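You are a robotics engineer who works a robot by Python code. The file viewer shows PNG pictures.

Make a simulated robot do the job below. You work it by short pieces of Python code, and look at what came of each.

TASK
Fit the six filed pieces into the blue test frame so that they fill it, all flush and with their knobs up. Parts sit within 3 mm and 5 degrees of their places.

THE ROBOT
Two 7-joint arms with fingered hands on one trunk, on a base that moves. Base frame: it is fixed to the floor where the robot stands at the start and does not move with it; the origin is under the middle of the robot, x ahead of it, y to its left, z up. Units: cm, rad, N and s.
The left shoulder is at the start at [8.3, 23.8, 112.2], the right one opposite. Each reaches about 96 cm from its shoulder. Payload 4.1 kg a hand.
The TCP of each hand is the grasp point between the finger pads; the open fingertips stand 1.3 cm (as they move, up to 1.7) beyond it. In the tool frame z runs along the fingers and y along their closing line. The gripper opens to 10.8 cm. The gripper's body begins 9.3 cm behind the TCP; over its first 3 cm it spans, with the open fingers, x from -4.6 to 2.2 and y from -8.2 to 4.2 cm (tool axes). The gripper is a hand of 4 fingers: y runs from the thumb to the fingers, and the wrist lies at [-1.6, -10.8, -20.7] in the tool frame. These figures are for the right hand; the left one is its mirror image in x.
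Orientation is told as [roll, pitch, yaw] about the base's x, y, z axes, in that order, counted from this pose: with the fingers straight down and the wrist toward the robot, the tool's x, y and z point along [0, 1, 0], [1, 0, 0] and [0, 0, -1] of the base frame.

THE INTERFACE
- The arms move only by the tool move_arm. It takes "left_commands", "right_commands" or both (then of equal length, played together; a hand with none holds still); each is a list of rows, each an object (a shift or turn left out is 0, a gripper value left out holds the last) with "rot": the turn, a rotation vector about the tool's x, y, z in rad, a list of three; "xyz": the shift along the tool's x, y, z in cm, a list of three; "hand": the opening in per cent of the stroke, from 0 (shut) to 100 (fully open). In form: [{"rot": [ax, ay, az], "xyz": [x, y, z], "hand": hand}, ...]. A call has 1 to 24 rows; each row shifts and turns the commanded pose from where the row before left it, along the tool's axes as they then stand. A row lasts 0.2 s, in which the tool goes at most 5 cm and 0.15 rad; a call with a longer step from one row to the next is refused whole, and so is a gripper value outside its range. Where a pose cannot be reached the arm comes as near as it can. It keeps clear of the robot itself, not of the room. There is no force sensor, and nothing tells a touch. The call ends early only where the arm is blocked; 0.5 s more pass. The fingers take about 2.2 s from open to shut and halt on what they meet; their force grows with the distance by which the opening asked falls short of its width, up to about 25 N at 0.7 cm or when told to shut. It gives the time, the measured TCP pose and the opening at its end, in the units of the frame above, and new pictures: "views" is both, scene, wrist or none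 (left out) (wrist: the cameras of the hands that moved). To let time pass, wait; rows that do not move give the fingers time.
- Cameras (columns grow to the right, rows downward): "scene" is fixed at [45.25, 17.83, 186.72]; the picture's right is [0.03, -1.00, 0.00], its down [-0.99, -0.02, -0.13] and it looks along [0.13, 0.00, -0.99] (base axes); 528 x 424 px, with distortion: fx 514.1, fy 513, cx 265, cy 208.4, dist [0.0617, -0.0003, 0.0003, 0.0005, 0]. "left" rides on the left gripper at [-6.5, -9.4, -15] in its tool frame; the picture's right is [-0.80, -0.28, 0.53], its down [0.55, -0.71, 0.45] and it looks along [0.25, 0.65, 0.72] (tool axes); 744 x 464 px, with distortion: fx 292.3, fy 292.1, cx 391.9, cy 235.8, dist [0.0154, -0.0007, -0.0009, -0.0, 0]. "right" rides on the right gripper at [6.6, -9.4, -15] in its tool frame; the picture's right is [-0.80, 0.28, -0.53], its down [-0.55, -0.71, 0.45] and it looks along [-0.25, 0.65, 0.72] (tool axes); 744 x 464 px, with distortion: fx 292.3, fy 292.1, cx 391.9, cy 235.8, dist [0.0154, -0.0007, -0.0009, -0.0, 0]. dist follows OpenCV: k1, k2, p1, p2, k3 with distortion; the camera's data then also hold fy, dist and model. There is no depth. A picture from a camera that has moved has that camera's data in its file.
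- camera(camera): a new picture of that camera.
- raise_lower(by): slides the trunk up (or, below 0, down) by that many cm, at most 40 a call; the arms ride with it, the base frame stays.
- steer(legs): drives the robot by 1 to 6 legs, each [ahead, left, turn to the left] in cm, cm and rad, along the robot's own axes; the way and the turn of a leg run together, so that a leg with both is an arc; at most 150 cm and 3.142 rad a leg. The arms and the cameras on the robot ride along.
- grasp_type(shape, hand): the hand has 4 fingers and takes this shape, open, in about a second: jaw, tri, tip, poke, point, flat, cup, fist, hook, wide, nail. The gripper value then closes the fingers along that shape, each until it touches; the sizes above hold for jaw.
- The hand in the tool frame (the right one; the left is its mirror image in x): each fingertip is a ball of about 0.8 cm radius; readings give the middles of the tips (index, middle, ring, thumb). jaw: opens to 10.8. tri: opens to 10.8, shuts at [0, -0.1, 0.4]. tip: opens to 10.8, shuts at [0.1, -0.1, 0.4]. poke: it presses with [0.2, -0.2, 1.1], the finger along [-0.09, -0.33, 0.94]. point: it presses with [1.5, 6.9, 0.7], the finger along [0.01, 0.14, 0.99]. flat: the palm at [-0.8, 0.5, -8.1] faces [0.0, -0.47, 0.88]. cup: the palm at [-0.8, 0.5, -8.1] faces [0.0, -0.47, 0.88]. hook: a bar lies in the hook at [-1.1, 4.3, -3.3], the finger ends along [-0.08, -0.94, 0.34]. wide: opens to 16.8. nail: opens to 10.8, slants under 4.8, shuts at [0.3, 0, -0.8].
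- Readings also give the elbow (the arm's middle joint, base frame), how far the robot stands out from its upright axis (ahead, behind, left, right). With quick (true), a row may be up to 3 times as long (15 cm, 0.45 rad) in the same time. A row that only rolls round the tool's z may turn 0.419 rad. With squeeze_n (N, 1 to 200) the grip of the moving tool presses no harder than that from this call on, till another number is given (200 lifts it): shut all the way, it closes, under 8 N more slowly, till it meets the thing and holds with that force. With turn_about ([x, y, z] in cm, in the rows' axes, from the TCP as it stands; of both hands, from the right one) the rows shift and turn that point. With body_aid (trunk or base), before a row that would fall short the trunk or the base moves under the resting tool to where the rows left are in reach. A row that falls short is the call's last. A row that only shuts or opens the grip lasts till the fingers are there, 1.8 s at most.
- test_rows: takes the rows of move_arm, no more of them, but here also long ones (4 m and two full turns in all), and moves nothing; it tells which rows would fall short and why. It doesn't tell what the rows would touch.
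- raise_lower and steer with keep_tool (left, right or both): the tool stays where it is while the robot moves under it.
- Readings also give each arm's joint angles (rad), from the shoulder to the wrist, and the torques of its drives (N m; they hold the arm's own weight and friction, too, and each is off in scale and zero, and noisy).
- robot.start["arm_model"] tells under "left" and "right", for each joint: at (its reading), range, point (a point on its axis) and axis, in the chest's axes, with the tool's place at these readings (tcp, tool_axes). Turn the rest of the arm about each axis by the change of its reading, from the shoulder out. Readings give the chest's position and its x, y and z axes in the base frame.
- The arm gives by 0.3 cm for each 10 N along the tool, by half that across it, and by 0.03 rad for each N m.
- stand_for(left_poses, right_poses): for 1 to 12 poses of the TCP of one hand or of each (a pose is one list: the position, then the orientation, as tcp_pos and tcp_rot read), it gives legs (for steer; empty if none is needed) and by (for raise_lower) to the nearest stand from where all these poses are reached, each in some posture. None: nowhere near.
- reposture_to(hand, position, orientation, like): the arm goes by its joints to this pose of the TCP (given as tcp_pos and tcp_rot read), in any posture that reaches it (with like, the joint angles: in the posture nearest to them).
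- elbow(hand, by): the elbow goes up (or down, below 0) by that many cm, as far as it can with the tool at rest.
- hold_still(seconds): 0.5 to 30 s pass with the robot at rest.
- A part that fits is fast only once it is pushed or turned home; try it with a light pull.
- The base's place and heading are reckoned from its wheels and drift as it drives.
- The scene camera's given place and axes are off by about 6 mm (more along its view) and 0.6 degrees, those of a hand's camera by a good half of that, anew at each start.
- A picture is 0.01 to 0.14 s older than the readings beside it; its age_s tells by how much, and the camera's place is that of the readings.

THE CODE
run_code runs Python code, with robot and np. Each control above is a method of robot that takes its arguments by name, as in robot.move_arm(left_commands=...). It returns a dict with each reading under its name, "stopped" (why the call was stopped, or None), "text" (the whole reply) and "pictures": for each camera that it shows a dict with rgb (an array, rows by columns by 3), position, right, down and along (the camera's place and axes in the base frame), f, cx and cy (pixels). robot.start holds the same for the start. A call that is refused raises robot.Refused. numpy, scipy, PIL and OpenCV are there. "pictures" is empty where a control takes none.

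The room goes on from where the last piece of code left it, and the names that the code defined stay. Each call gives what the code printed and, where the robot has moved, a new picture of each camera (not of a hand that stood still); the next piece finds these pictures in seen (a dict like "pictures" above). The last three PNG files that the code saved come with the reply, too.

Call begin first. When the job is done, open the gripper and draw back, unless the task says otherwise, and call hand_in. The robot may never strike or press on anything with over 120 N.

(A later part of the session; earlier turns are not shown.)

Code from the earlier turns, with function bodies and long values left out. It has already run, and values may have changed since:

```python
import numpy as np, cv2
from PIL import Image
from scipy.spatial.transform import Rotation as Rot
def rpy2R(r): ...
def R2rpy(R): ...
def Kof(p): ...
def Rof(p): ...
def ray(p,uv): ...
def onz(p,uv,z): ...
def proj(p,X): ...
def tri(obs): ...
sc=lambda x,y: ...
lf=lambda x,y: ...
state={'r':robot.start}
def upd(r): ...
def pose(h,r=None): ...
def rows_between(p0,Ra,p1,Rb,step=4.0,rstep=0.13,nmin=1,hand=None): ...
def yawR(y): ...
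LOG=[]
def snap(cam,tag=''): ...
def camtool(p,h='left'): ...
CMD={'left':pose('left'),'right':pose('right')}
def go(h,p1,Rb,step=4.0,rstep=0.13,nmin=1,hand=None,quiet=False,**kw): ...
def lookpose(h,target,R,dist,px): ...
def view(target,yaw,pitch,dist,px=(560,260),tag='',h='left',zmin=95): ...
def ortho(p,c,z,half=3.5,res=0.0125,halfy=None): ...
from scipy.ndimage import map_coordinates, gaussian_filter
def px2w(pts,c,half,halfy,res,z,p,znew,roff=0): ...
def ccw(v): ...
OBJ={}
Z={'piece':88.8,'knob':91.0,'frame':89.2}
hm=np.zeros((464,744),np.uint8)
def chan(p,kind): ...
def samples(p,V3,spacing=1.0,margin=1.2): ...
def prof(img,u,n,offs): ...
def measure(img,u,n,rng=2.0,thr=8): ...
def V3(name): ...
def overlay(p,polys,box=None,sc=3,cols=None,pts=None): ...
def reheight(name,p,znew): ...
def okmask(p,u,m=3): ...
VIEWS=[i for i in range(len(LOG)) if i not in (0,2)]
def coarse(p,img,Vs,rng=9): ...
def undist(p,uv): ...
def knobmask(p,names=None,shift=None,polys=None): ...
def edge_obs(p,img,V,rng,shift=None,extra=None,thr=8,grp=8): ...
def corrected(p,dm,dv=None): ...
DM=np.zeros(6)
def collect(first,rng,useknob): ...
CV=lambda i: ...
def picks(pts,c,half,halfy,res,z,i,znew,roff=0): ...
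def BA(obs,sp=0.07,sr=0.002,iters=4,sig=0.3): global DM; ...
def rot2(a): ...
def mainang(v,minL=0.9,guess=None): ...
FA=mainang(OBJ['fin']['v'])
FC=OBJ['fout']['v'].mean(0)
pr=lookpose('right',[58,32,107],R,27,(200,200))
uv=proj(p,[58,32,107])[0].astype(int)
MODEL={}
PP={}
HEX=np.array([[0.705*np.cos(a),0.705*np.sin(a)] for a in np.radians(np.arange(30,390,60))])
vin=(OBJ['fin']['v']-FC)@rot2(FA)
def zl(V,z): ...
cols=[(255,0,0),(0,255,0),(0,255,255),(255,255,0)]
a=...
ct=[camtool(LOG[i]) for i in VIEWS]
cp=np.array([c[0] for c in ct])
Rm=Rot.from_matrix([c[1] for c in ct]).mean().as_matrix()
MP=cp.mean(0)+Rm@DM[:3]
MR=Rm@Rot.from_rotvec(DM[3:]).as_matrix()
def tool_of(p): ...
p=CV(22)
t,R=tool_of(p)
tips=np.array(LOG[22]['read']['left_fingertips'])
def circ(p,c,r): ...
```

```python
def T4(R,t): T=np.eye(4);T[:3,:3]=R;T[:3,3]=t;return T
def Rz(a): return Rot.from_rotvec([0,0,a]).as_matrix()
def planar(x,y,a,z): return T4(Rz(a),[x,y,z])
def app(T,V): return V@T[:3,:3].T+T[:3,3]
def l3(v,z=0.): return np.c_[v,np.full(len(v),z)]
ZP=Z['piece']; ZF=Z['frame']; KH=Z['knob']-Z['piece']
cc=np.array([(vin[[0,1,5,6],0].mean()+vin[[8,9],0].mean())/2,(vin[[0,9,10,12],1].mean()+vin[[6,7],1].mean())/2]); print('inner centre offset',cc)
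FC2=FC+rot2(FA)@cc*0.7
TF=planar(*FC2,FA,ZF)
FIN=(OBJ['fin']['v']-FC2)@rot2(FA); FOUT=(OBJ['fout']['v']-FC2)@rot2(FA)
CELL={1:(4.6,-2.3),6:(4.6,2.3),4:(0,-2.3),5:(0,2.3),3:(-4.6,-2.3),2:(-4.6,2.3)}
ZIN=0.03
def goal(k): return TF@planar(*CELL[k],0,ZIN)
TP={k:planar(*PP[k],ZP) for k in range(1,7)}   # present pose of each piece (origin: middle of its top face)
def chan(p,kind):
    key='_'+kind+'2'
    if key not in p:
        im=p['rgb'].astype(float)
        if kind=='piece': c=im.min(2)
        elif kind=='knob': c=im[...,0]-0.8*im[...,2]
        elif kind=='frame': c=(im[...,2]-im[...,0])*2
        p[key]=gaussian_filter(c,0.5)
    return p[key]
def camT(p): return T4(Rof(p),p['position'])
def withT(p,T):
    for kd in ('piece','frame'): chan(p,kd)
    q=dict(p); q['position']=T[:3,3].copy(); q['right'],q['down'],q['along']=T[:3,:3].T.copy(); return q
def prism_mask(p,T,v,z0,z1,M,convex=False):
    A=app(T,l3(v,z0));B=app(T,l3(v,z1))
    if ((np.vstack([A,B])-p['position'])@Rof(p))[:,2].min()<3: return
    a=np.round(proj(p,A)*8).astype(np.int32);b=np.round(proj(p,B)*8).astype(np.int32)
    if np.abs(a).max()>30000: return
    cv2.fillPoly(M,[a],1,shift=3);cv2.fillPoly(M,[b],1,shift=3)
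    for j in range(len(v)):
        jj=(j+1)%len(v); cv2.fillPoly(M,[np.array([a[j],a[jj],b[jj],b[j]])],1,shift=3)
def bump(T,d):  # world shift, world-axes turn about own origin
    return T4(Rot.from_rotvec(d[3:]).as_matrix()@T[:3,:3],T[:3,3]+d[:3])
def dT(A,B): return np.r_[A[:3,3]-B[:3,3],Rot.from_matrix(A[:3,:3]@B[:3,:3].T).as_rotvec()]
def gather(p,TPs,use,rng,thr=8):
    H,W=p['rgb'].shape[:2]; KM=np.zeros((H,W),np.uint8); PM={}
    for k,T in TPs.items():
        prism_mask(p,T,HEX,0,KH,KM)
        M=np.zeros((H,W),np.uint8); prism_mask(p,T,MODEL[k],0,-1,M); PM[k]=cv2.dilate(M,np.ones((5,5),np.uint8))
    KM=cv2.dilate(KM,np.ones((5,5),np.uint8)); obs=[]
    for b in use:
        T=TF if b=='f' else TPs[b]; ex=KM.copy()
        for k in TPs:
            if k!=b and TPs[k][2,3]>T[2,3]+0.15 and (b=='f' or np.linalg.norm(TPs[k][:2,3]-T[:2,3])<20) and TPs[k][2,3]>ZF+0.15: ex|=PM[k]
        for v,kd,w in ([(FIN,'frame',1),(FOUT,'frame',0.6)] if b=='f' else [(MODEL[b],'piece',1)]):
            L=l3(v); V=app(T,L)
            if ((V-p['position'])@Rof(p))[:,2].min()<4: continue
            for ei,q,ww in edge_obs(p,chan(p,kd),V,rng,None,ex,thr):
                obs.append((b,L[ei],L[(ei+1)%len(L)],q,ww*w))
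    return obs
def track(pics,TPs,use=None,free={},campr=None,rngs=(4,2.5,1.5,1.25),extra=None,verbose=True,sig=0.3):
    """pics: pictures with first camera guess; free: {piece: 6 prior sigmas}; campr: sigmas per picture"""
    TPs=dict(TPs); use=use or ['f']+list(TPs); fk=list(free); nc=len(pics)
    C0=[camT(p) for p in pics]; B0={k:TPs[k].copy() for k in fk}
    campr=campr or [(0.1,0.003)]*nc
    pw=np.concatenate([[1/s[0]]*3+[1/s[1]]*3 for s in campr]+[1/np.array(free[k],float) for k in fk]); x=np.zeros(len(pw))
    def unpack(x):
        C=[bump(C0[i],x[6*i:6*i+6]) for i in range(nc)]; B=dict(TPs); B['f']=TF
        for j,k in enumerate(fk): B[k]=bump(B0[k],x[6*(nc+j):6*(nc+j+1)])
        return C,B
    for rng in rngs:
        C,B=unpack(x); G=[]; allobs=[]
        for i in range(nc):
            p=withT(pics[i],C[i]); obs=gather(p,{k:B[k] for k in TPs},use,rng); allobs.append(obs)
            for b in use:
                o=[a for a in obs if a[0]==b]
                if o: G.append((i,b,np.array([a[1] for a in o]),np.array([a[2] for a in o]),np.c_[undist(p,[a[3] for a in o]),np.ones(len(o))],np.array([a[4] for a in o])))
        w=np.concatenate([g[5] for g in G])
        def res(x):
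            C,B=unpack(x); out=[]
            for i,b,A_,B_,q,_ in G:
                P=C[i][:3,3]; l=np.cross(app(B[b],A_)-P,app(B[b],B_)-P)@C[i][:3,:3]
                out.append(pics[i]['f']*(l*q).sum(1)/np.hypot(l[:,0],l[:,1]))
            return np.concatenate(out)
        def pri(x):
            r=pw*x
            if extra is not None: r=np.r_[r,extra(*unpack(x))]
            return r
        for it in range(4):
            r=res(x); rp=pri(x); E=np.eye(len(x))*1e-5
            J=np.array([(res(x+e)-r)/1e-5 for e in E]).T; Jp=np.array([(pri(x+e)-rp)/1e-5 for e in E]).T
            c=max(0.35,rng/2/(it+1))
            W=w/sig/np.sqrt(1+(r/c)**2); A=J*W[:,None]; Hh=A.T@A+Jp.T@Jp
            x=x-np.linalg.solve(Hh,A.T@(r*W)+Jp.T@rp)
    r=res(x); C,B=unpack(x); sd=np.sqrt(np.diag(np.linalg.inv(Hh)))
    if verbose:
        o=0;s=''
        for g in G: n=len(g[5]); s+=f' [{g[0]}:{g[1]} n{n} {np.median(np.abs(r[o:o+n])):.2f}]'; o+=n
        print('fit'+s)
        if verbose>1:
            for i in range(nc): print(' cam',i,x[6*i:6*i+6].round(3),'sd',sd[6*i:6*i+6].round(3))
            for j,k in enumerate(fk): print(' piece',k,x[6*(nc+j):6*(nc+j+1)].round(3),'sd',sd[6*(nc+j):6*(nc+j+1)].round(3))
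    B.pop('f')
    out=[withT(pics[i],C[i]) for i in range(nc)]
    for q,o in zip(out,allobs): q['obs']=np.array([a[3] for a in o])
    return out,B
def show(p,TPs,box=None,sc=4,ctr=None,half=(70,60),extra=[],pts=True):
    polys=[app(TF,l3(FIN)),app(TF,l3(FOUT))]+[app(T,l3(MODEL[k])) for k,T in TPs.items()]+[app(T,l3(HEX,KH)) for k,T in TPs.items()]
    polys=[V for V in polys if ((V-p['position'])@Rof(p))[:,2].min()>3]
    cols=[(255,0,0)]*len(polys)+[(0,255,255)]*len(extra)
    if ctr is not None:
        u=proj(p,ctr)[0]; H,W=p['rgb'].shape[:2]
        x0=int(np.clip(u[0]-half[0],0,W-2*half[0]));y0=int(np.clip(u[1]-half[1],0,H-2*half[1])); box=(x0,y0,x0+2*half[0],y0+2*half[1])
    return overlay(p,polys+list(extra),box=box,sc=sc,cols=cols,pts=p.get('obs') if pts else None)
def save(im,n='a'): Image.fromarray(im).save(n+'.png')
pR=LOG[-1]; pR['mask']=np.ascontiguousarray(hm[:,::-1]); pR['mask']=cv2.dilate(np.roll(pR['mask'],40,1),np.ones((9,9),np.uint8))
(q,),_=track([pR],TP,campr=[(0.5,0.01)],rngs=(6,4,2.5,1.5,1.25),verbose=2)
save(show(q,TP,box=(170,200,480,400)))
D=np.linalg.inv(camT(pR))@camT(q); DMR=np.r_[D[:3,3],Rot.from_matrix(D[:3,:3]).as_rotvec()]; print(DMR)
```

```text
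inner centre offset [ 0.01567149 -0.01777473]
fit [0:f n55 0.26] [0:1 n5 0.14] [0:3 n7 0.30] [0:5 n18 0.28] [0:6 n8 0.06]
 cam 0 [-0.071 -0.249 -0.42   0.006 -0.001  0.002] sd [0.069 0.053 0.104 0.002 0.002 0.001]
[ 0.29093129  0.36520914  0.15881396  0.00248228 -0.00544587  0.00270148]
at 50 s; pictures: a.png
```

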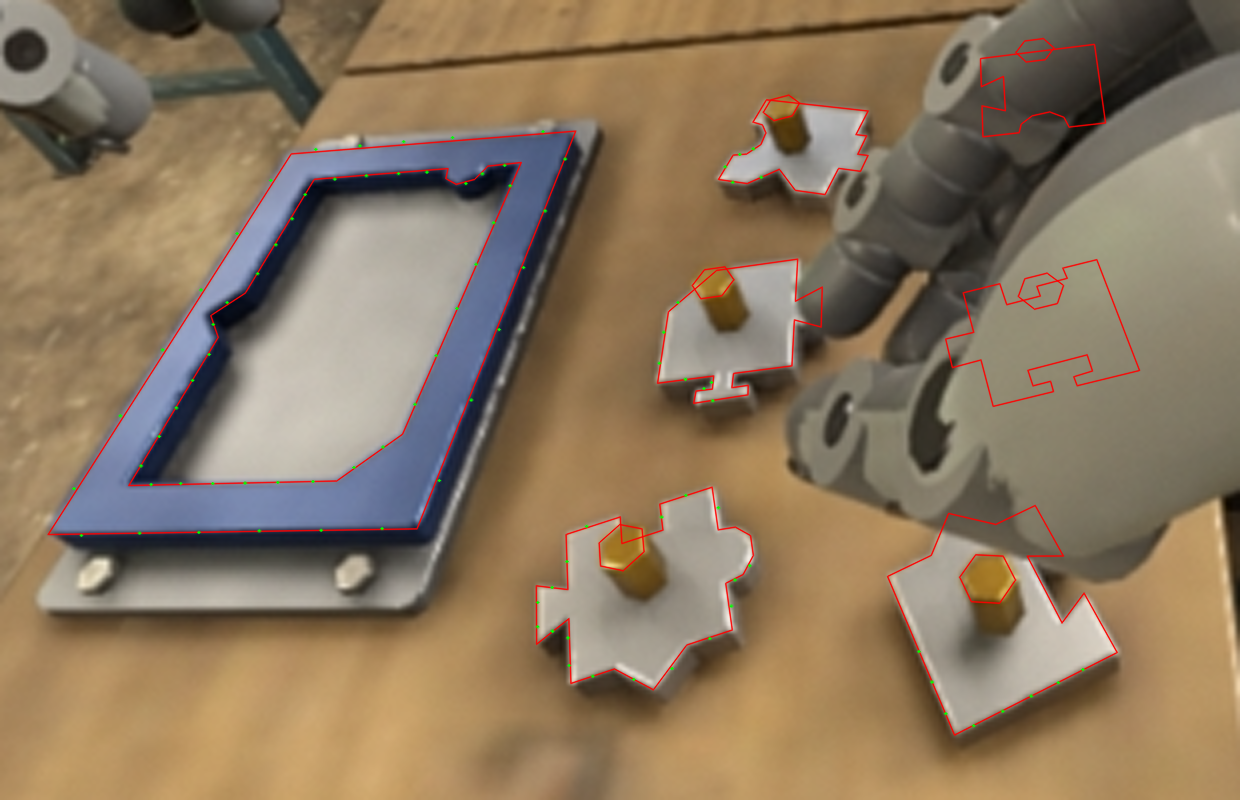

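```python
RPARK=(np.array([48,-6,108.]),rpy2R([np.radians(30),0,0]))
go('right',*RPARK)
KT=np.array([0.05,0.06,1.63])   # piece's top middle in the tool frame when gripped
def grip_pose(k,n=0):
    a=np.arctan2(TP[k][1,0],TP[k][0,0])+n*np.pi/3; R=yawR(a); return TP[k][:3,3]-R@KT,R
pg,Rg=grip_pose(1); print(pg,np.degrees(R2rpy(Rg)))
rows=rows_between(*CMD['left'],pg+[0,0,8],Rg,step=100,rstep=3)+rows_between(pg+[0,0,8],Rg,pg,Rg,step=100)
print(robot.test_rows(left_commands=rows)['text'])
go('left',pg+[0,0,8],Rg,hand=25)
r=go('left',pg+[0,0,3],Rg,step=1.5)
print(r['left_joint angles'],r['left_elbow'],r['left_fingertips'],r['left_opening'])
def lsnap(tag='',wait=0.5):
    if wait: upd(robot.hold_still(seconds=wait))
    p=snap('left',tag); q=corrected(p,DM); q['mask']=HM; return q
HM=hm.copy(); cv2.fillPoly(HM,[np.array([(330,340),(420,300),(432,340),(400,362),(330,368)])],1)
p=lsnap('pre1')
(q,),_=track([p],TP,verbose=2)
t,R=tool_of(q); print('tool err',(t-CMD['left'][0]).round(3),np.degrees(Rot.from_matrix(R@Rg.T).as_rotvec()).round(2))
save(show(q,TP,box=(300,150,744,464),sc=3))
```

```text
right at [ 47.74  -6.27 107.85] err [-0.26 -0.27 -0.15] [ 0.19 -0.4  -0.06] t 52.0
[73.96866823 28.87335489 88.61939618] [ 0.          0.         86.72053306]
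every row is in reach
left fingertips at the last pose, as now bent (base frame): [[74.6, 30.3, 88.2], [72.8, 30.5, 88.3], [70.9, 28.4, 94.7], [73.5, 27.2, 88.5]]
left at [73.65 29.   96.65] err [-0.32  0.13  0.03] [-0.47 -0.14 -0.15] t 55.2
left at [73.73 28.92 91.72] err [-0.24  0.05  0.1 ] [-0.47 -0.14 -0.15] t 56.6
[1.745, 0.757, -1.89, 1.031, -1.621, 1.587, -1.072] [44.25, 34.97, 123.22] [[-0.96, 2.15, 0.45], [0.9, 2.16, 0.4], [2.68, -0.75, -6.02], [0.12, -2.22, 0.29]] 2.54
fit [0:f n5 0.25] [0:1 n17 0.24] [0:2 n36 0.14] [0:3 n20 0.30] [0:5 n19 0.20]
 cam 0 [-0.015 -0.003  0.056 -0.001 -0.002  0.   ] sd [0.02  0.037 0.02  0.002 0.001 0.001]
tool err [-0.152 -0.115  0.125] [-0.49 -0.21 -0.08]
at 57 s; pictures: scene, right, left, a.png
```

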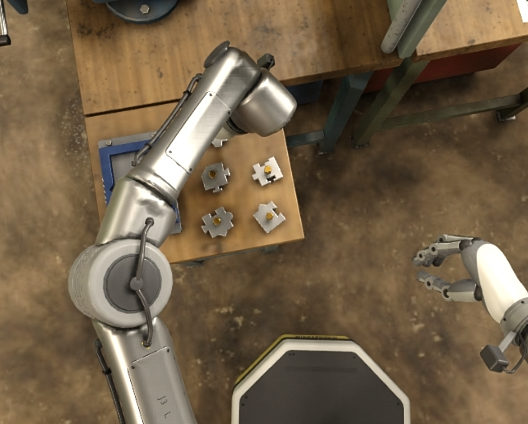

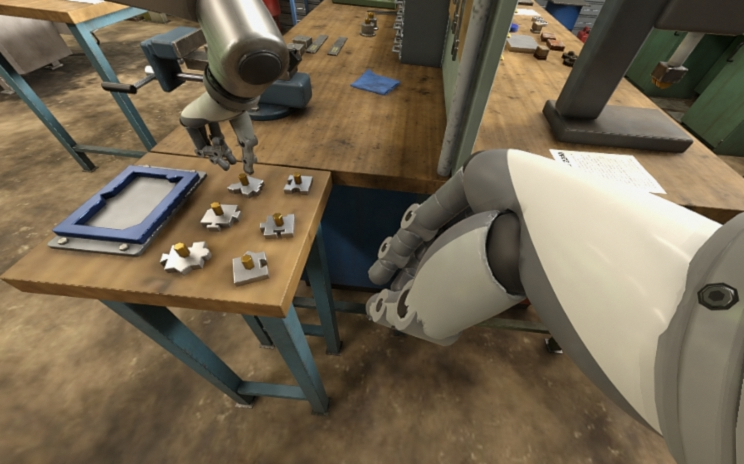

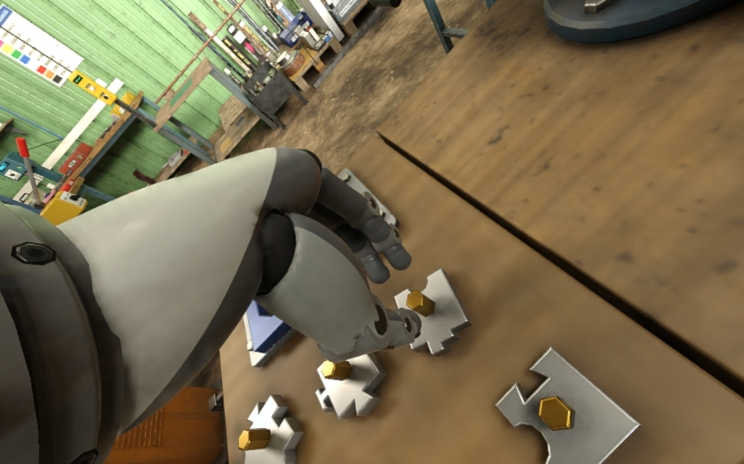

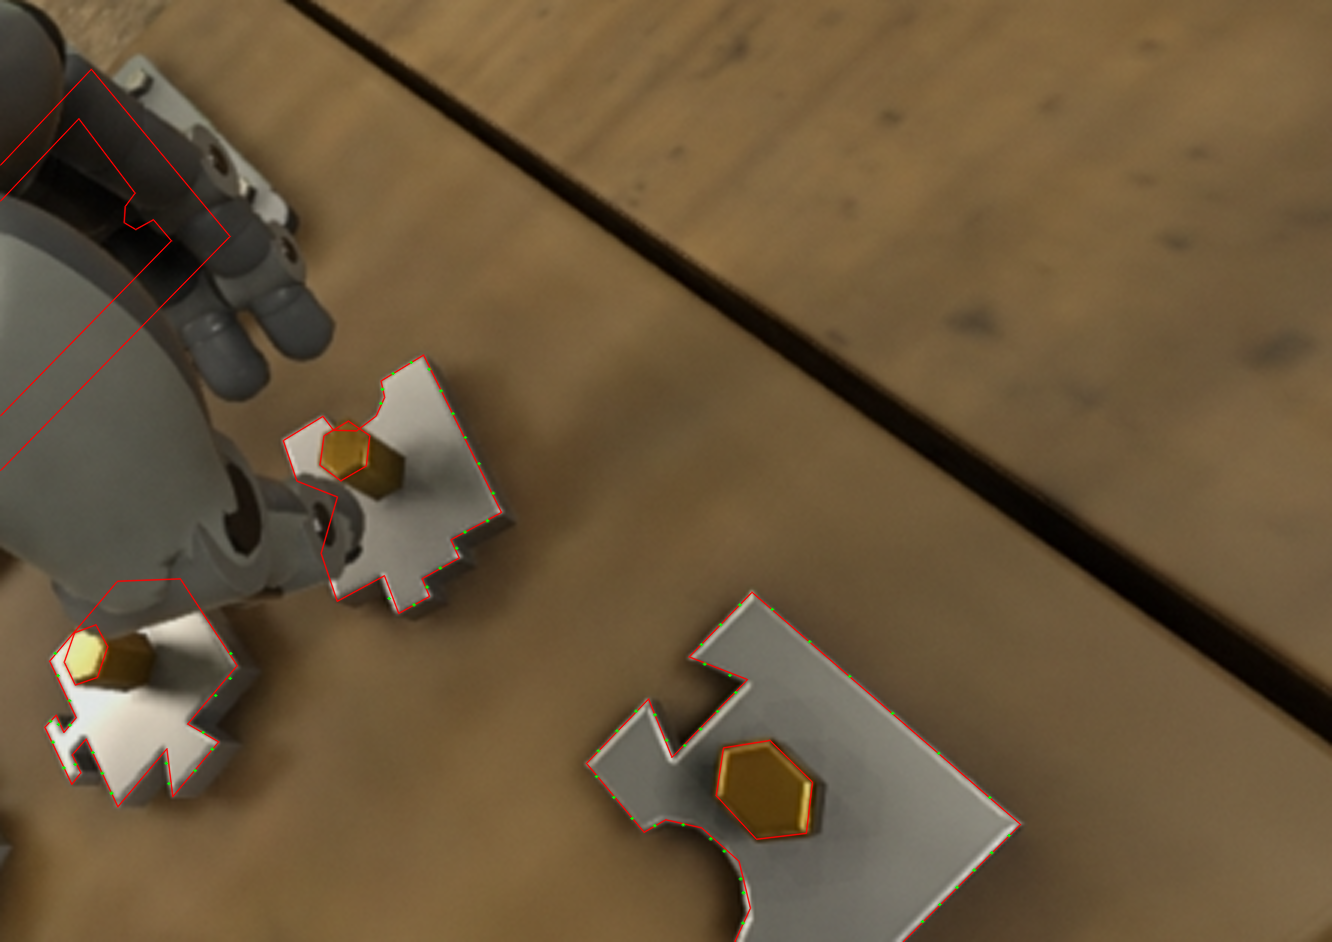

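```python
def toolT(q): t,R=tool_of(q); return T4(R,t)
def shift(d,rv=(0,0,0),**kw):
    p0,Ra=CMD['left']; return go('left',p0+np.array(d),Rot.from_rotvec(rv).as_matrix()@Ra,**kw)
def correct(Tnow,Twant,**kw):
    d=dT(Twant,Tnow); return shift(d[:3],d[3:],**kw)
def fmt(d): return f'{np.round(d[:3]*10,2)} mm {np.round(np.degrees(d[3:]),2)} deg'
Tg=T4(Rg,pg)
correct(toolT(q),bump(Tg,np.r_[0,0,0.8,0,0,0]),step=0.8)
p=lsnap('pre1'); (q,),_=track([p],TP); print(fmt(dT(toolT(q),Tg)))
correct(toolT(q),Tg,step=0.4)
p=lsnap('pre1'); (q,),_=track([p],TP); print(fmt(dT(toolT(q),Tg)))
save(show(q,TP,ctr=TP[1][:3,3],sc=7))
```

```text
left at [73.81 28.86 89.62] err [-0.31 -0.13  0.33] [-0.38 -0.27 -0.17] t 58.6
fit [0:f n2 0.41] [0:1 n12 0.43] [0:2 n40 0.20] [0:3 n19 0.16] [0:5 n18 0.17]
[-1.77 -0.92 10.43] mm [ 0.02 -0.17 -0.1 ] deg
left at [73.98 28.98 88.45] err [-0.32 -0.1   0.2 ] [-0.45  0.14 -0.27] t 60.4
fit [0:f n1 0.67] [0:1 n10 0.43] [0:2 n39 0.19] [0:3 n17 0.21] [0:5 n18 0.19]
[ 0.13  0.03 -0.33] mm [ 0.01  0.34 -0.06] deg
at 61 s; pictures: scene, left, a.png
```

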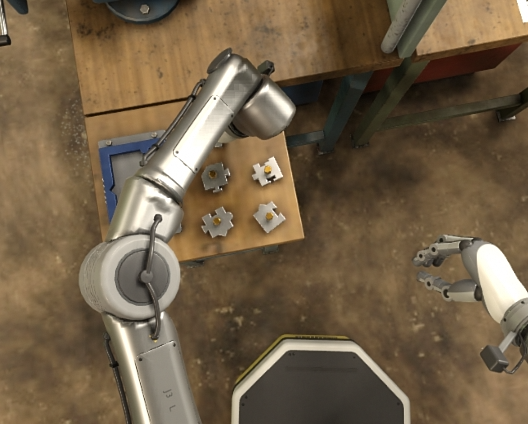

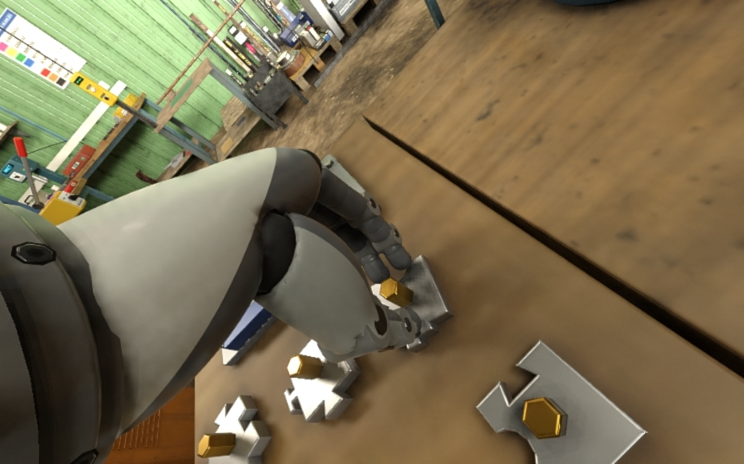

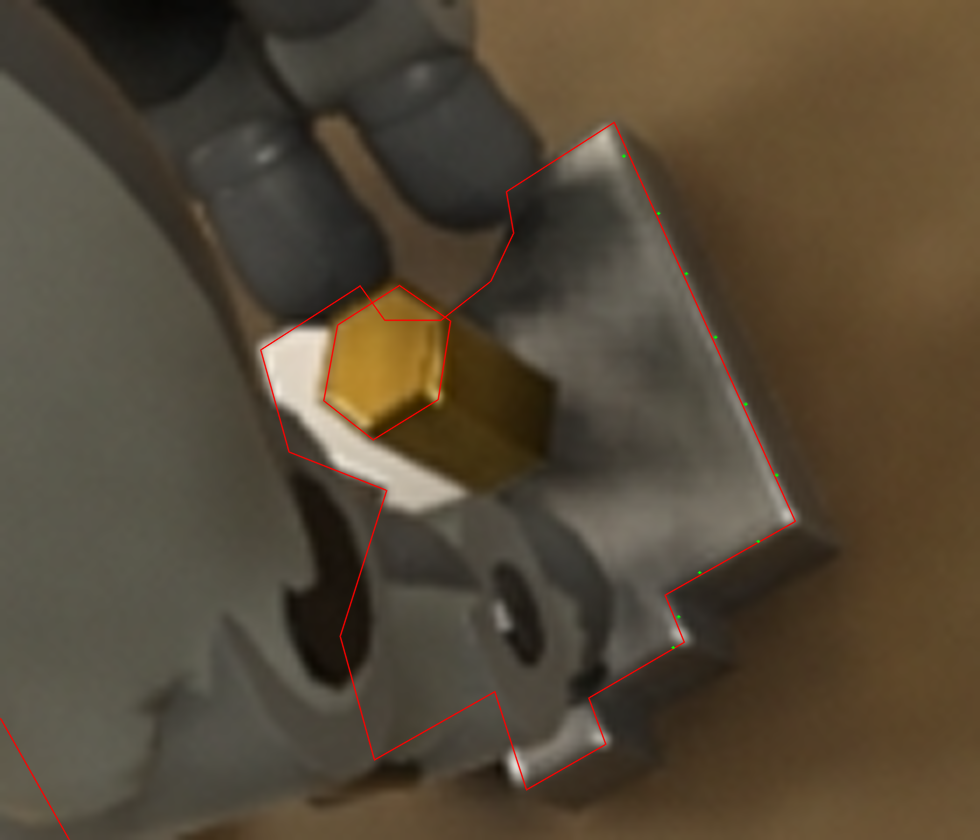

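```python
q0=q
r=upd(robot.move_arm(left_commands=[{'hand':0}],squeeze_n=10))
r=upd(robot.hold_still(seconds=1.0))
print(r['left_opening'],r['left_fingertips'],r['left_tcp_pos'],r['stopped'])
p=lsnap('grip1',0); (q,),_=track([p],TP,use=[2,3,5]); print(fmt(dT(toolT(q),Tg)))
save(show(q,TP,ctr=TP[1][:3,3],sc=7))
```

```text
1.49 [[-0.99, 2.02, 0.53], [1.04, 0.7, 0.33], [2.71, -0.73, -6.4], [-0.04, -1.44, 0.28]] [73.94, 29.13, 88.47] None
fit [0:2 n38 0.20] [0:3 n18 0.22] [0:5 n18 0.14]
[ 0.44  0.18 -0.68] mm [0.2  0.23 0.02] deg
at 63 s; pictures: scene, left, a.png
```

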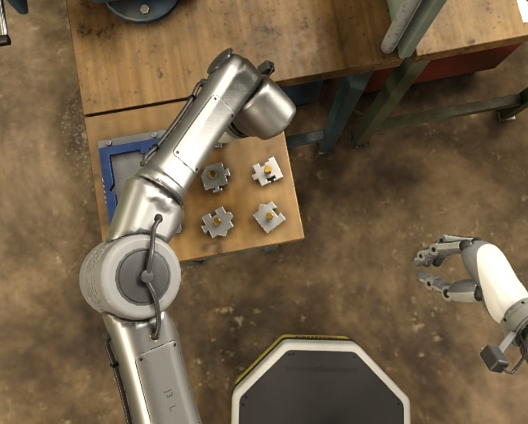

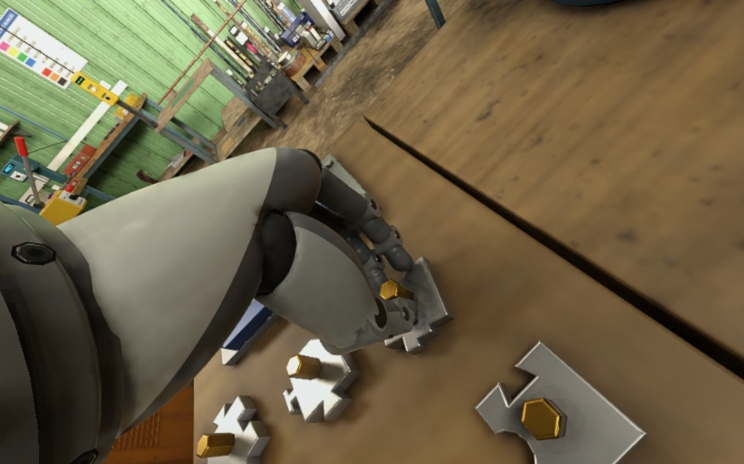

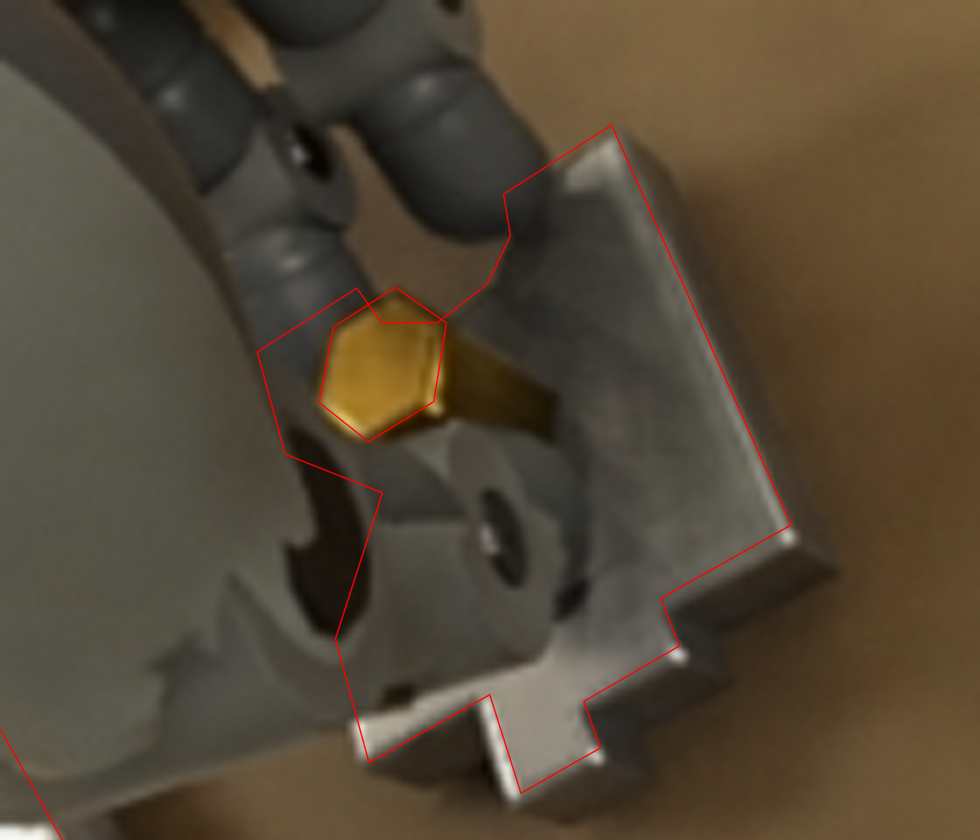

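```python
r=upd(robot.move_arm(left_commands=[{'hand':22}])); print(r['left_opening'],r['left_fingertips'])
shift([0,0,0.25])
r=upd(robot.move_arm(left_commands=[{'hand':16}])); r=upd(robot.hold_still(seconds=0.5)); print(r['left_opening'],r['left_fingertips'])
p=lsnap('pre1',0); (q,),_=track([p],TP,use=[2,3,5]); print(fmt(dT(toolT(q),Tg)))
a=show(q,TP,ctr=TP[1][:3,3],sc=5)
r=upd(robot.move_arm(left_commands=[{'hand':0}],squeeze_n=10))
r=upd(robot.hold_still(seconds=1.0))
print(r['left_opening'],r['left_fingertips'],r['left_tcp_pos'],r['stopped'])
p=lsnap('grip1',0); (q,),_=track([p],TP,use=[2,3,5]); print(fmt(dT(toolT(q),Tg)))
save(np.hstack([a,show(q,TP,ctr=TP[1][:3,3],sc=5)]))
```

```text
2.29 [[-0.9, 2.08, 0.42], [1.01, 1.17, 0.3], [2.71, -0.73, -6.4], [0.16, -1.99, 0.23]]
left at [73.98 29.07 88.47] err [-0.32 -0.01 -0.03] [-0.39  0.19 -0.27] t 64.8
1.75 [[-1.04, 1.61, 0.41], [0.89, 1.77, 0.44], [2.7, -0.8, -6.05], [-0.03, -1.78, 0.36]]
fit [0:2 n38 0.22] [0:3 n17 0.37] [0:5 n17 0.16]
[0.9  0.89 0.09] mm [0.14 0.34 0.02] deg
0.61 [[-0.95, 0.8, 0.38], [0.96, 1.13, 0.53], [2.7, -0.38, -7.12], [0.01, -1.28, 0.3]] [74.0, 29.07, 88.48] None
fit [0:2 n38 0.20] [0:3 n17 0.32] [0:5 n17 0.16]
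[ 1.05  0.68 -0.02] mm [0.17 0.35 0.  ] deg
at 68 s; pictures: scene, left, a.png
```

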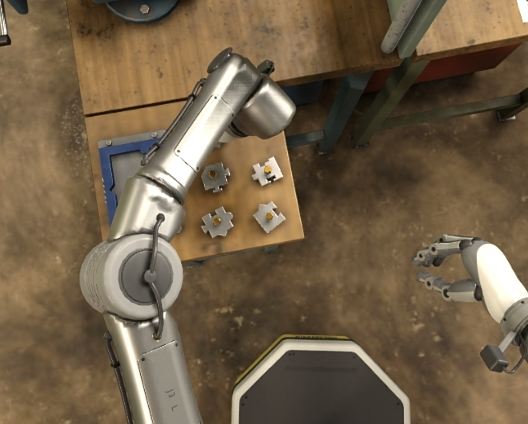

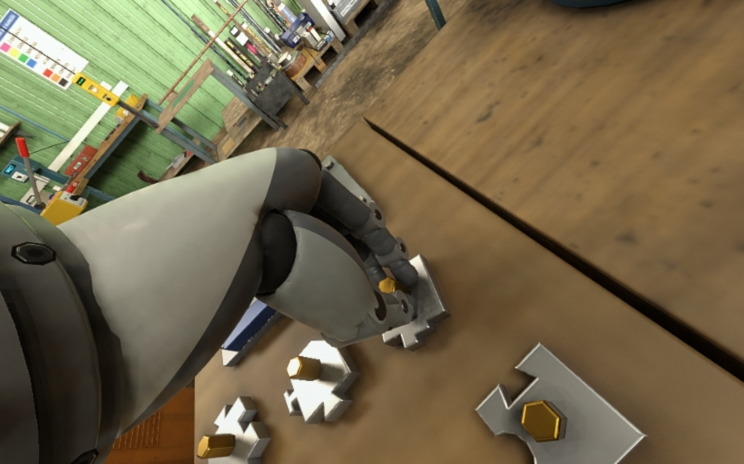

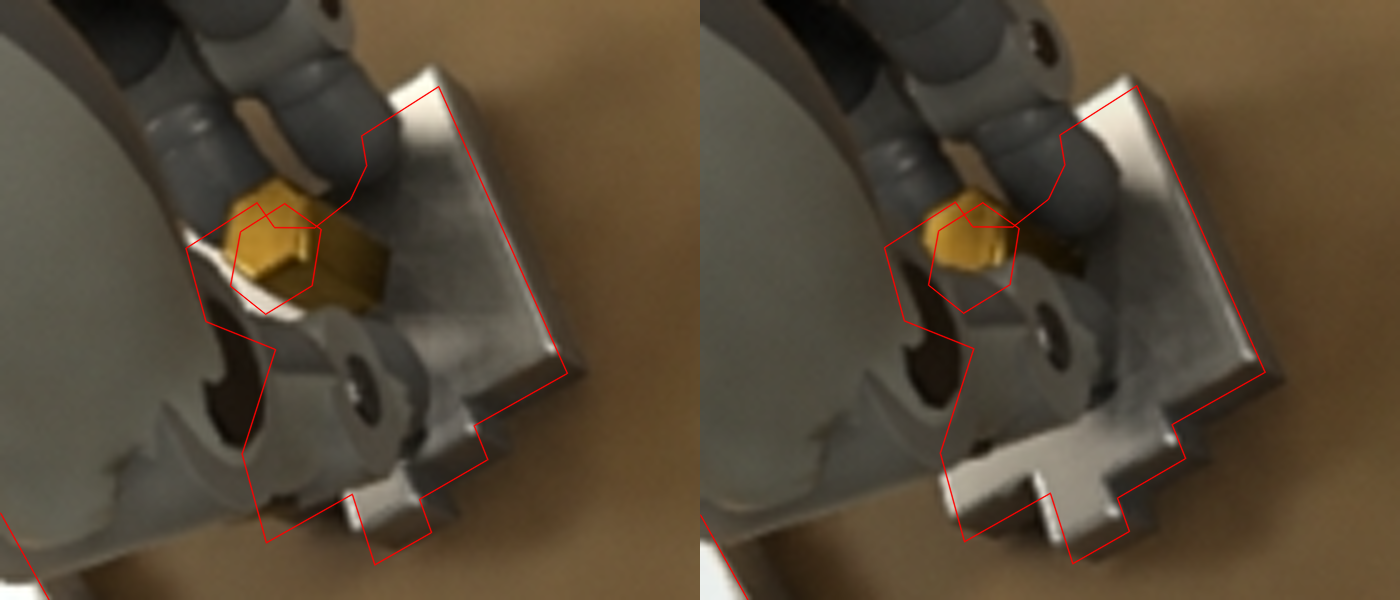

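```python
g1=q
shift([0,0,1.5],step=0.5); r=shift([0,0,3],step=1.0)
p=lsnap('lift1',1.0); r=state['r']; print(r['left_opening'],r['left_fingertips'])
def crop(p,box=(350,235,480,365),sc=6): return cv2.resize(p['rgb'][box[1]:box[3],box[0]:box[2]],None,fx=sc,fy=sc,interpolation=cv2.INTER_CUBIC)
save(np.hstack([crop(g1),crop(p)]))
```

```text
left at [74.14 28.95 90.06] err [-0.16 -0.13  0.06] [-0.39  0.19 -0.27] t 69.6
left at [73.97 29.15 92.95] err [-0.33  0.07 -0.05] [-0.39  0.19 -0.27] t 70.7
0.45 [[-0.76, 0.3, 0.07], [1.02, 1.25, 0.52], [2.7, -0.38, -7.12], [-0.11, -1.03, 0.28]]
at 72 s; pictures: scene, left, a.png
```

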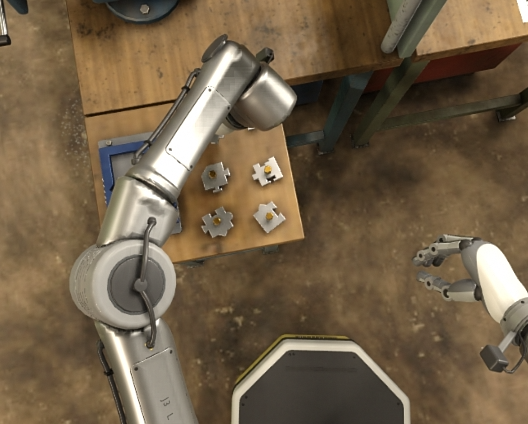

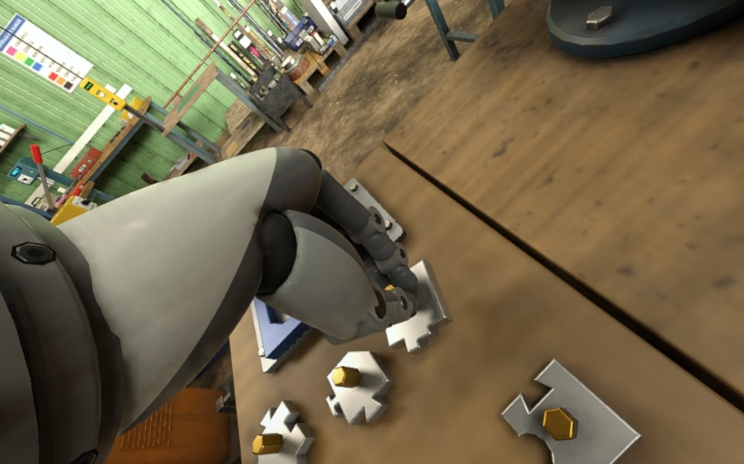

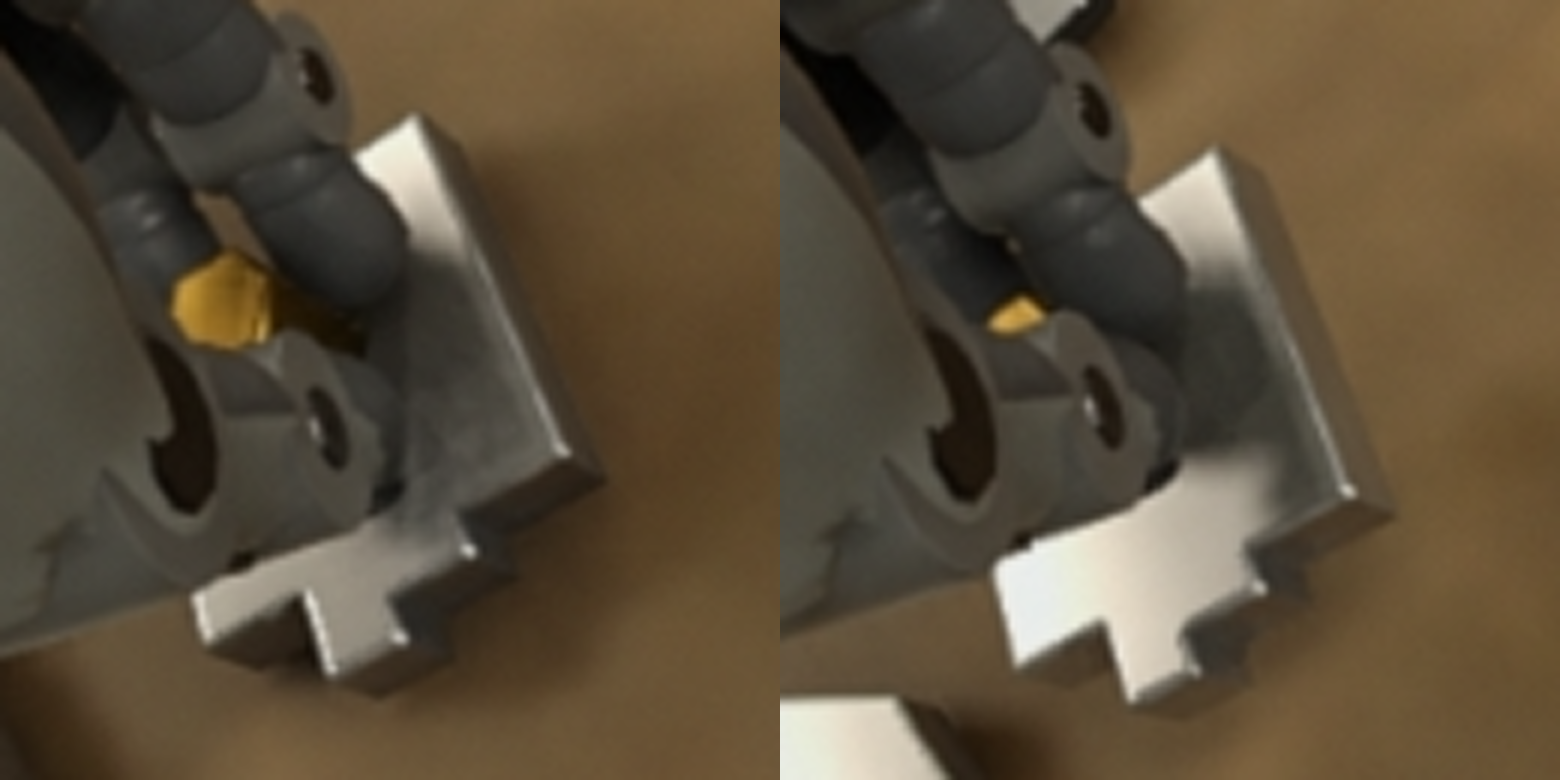

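```python
l1=p
r=shift([0,0,-3.8],step=1.2); print(r['left_opening'],r['left_fingertips'])
a=lsnap('low1',0.5); print(state['r']['left_opening'],state['r']['left_fingertips'])
b=lsnap('low1',3.0); print(state['r']['left_opening'],state['r']['left_fingertips'])
save(np.hstack([crop(l1,sc=4),crop(a,sc=4),crop(b,sc=4)]))
pr_=robot.camera(camera='right')['pictures']['right']
save(crop(pr_,box=(190,120,310,220),sc=8),'b')
```

```text
left at [73.92 29.06 89.36] err [-0.38 -0.02  0.16] [-0.27  0.19 -0.27] t 73.0
0.41 [[-0.76, 0.3, 0.07], [0.97, 1.05, 0.51], [2.7, -0.38, -7.12], [-0.11, -1.03, 0.28]]
0.42 [[-0.76, 0.3, 0.07], [0.97, 1.05, 0.51], [2.7, -0.38, -7.12], [-0.11, -1.03, 0.28]]
0.47 [[-0.76, 0.3, 0.07], [0.97, 1.05, 0.51], [2.7, -0.38, -7.12], [-0.11, -1.03, 0.28]]
at 77 s; pictures: scene, left, a.png, b.png
```

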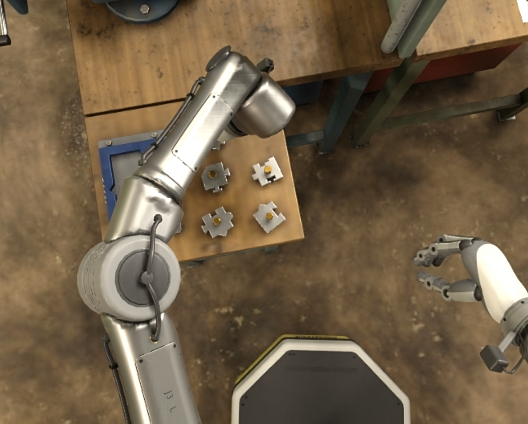

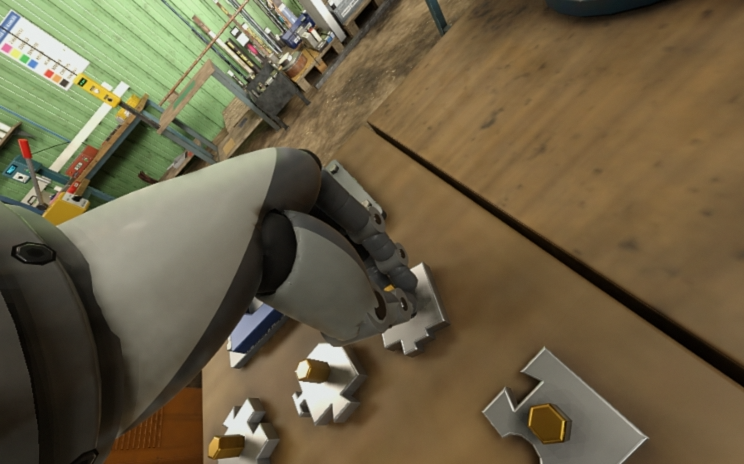

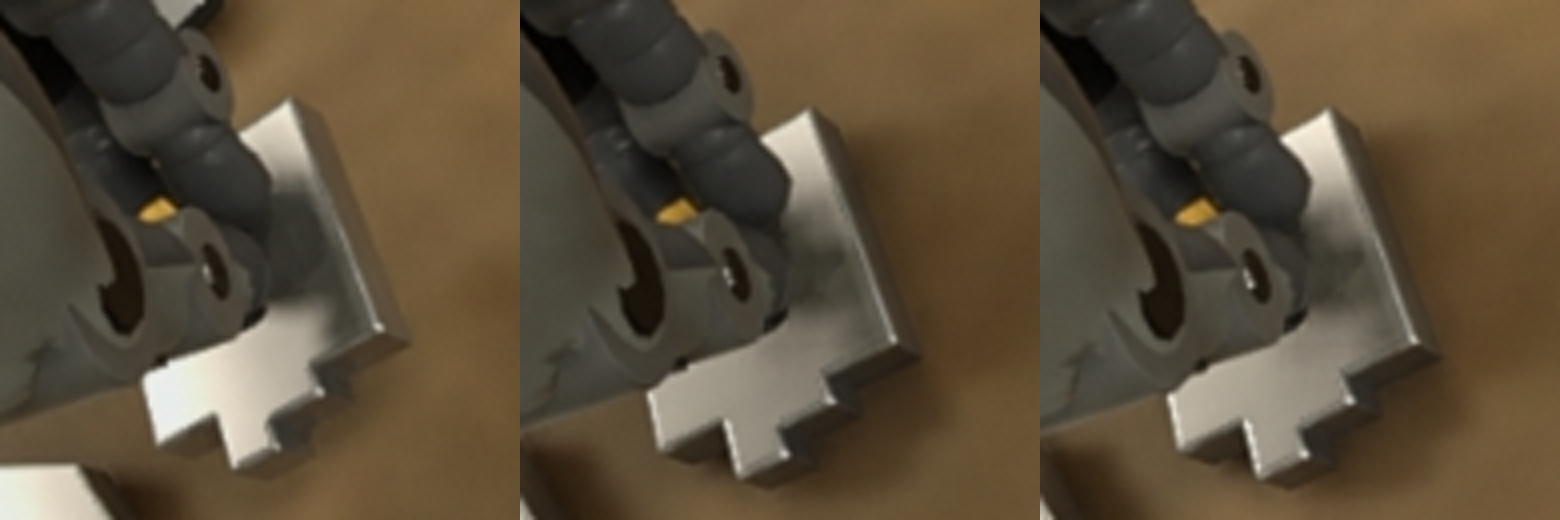

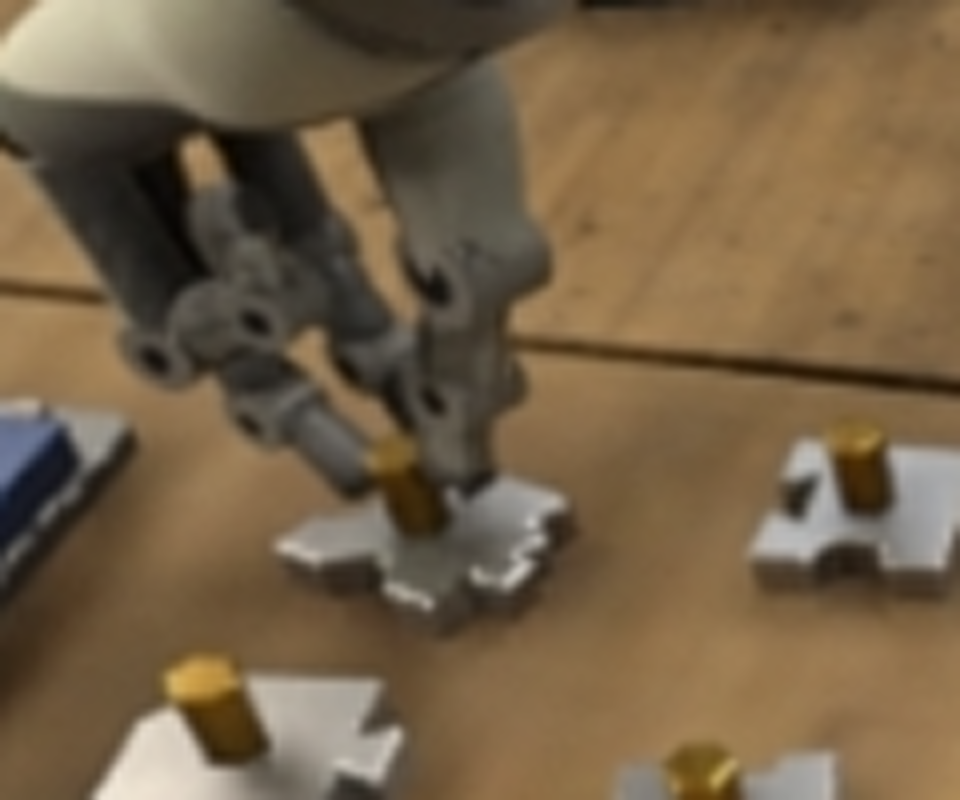

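```python
r=shift([0,0,-0.45],step=0.2)
r=upd(robot.move_arm(left_commands=[{'hand':18}])); r=upd(robot.hold_still(seconds=1.0)); print(r['left_opening'],r['left_fingertips'])
a=lsnap('rel1',0)
shift([0,0,3.0],step=1.0)
p=lsnap('rel1',0.5); print(state['r']['left_opening'],state['r']['left_fingertips'])
(q,),B=track([p],TP,free={1:[.5,.5,.001,.0001,.0001,.2]},rngs=(7,5,4,2.5,1.5,1.25),verbose=2)
save(np.hstack([crop(a,sc=5,box=(340,240,480,360)),show(q,B,ctr=TP[1][:3,3],sc=5)]))
```

```text
left at [73.9  29.17 89.22] err [-0.4   0.09  0.47] [-0.27  0.19 -0.27] t 77.7
1.98 [[-1.01, 1.76, 0.39], [0.97, 1.85, 0.38], [2.72, -0.78, -5.99], [0.15, -1.85, 0.33]]
left at [73.95 29.18 92.08] err [-0.35  0.1   0.33] [-0.39  0.19 -0.27] t 81.1
1.98 [[-1.01, 1.76, 0.39], [0.97, 1.85, 0.38], [2.72, -0.78, -5.99], [0.15, -1.85, 0.33]]
fit [0:f n8 0.23] [0:1 n13 0.19] [0:2 n34 0.16] [0:3 n21 0.31] [0:5 n17 0.19]
 cam 0 [ 0.048 -0.121  0.151 -0.001 -0.001  0.001] sd [0.025 0.039 0.024 0.002 0.001 0.001]
 piece 1 [-0.448  0.286 -0.    -0.     0.    -0.051] sd [0.012 0.014 0.001 0.    0.    0.006]
at 82 s; pictures: scene, left, a.png
```

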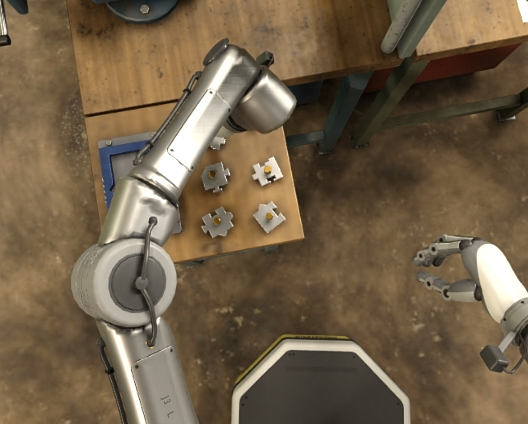

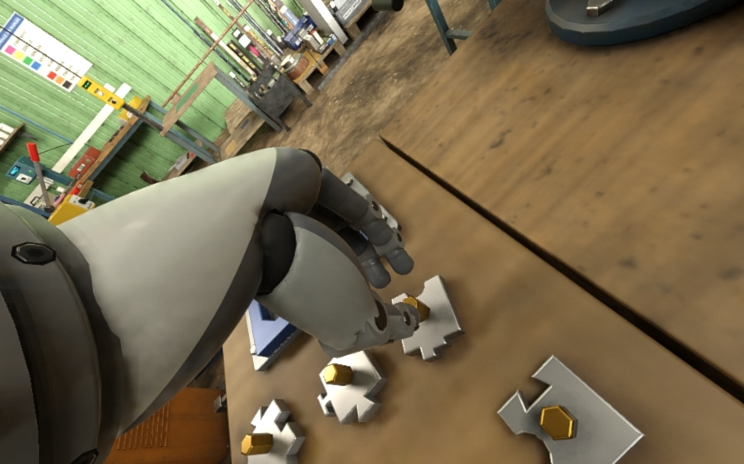

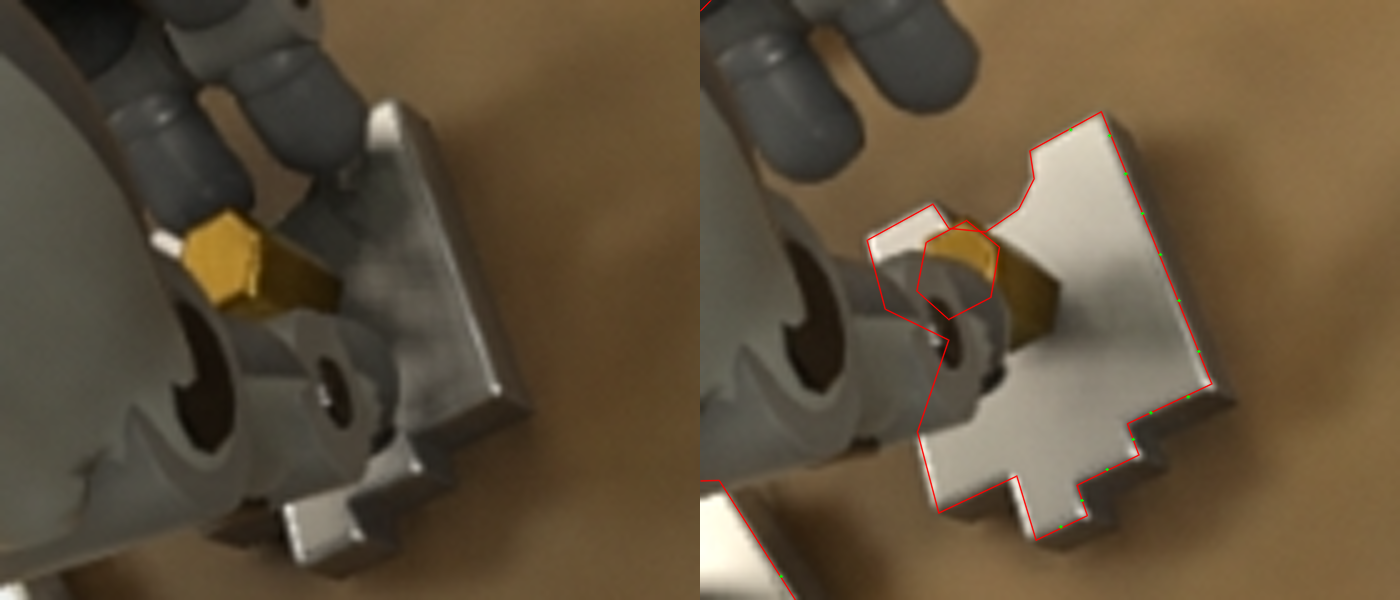

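```python
TP[1]=B[1]
shift([0,0,3.0],step=1.5)
r=upd(robot.grasp_type(shape='tip',hand='left'))
ims=[]
for h in (20,11,4):
    upd(robot.move_arm(left_commands=[{'hand':h}])); p=lsnap('tip',1.0); r=state['r']; print(h,r['left_opening'],r['left_fingertips']); ims.append(crop(p,sc=4,box=(320,220,450,370)))
upd(robot.move_arm(left_commands=[{'hand':19}])); p=lsnap('tip',1.0); r=state['r']; print(r['left_opening'],r['left_fingertips'])
save(np.hstack(ims))
```

```text
left at [73.87 29.03 94.87] err [-0.43 -0.05  0.12] [-0.39  0.08 -0.27] t 82.4
20 1.8 [[-0.04, 1.84, 0.49], [0.9, -0.36, -5.15], [2.64, -0.68, -6.0], [0.08, -1.92, 0.31]]
11 1.34 [[-0.15, 1.24, 0.43], [0.93, -0.38, -5.09], [2.71, -0.78, -6.05], [-0.01, -1.32, 0.32]]
4 0.42 [[-0.09, 1.01, 0.41], [0.93, -0.38, -5.09], [2.71, -0.78, -6.05], [-0.1, -1.1, 0.29]]
1.83 [[-0.09, 1.67, 0.39], [0.93, -0.38, -5.09], [2.71, -0.78, -6.05], [0.14, -1.79, 0.24]]
at 93 s; pictures: scene, left, a.png
```

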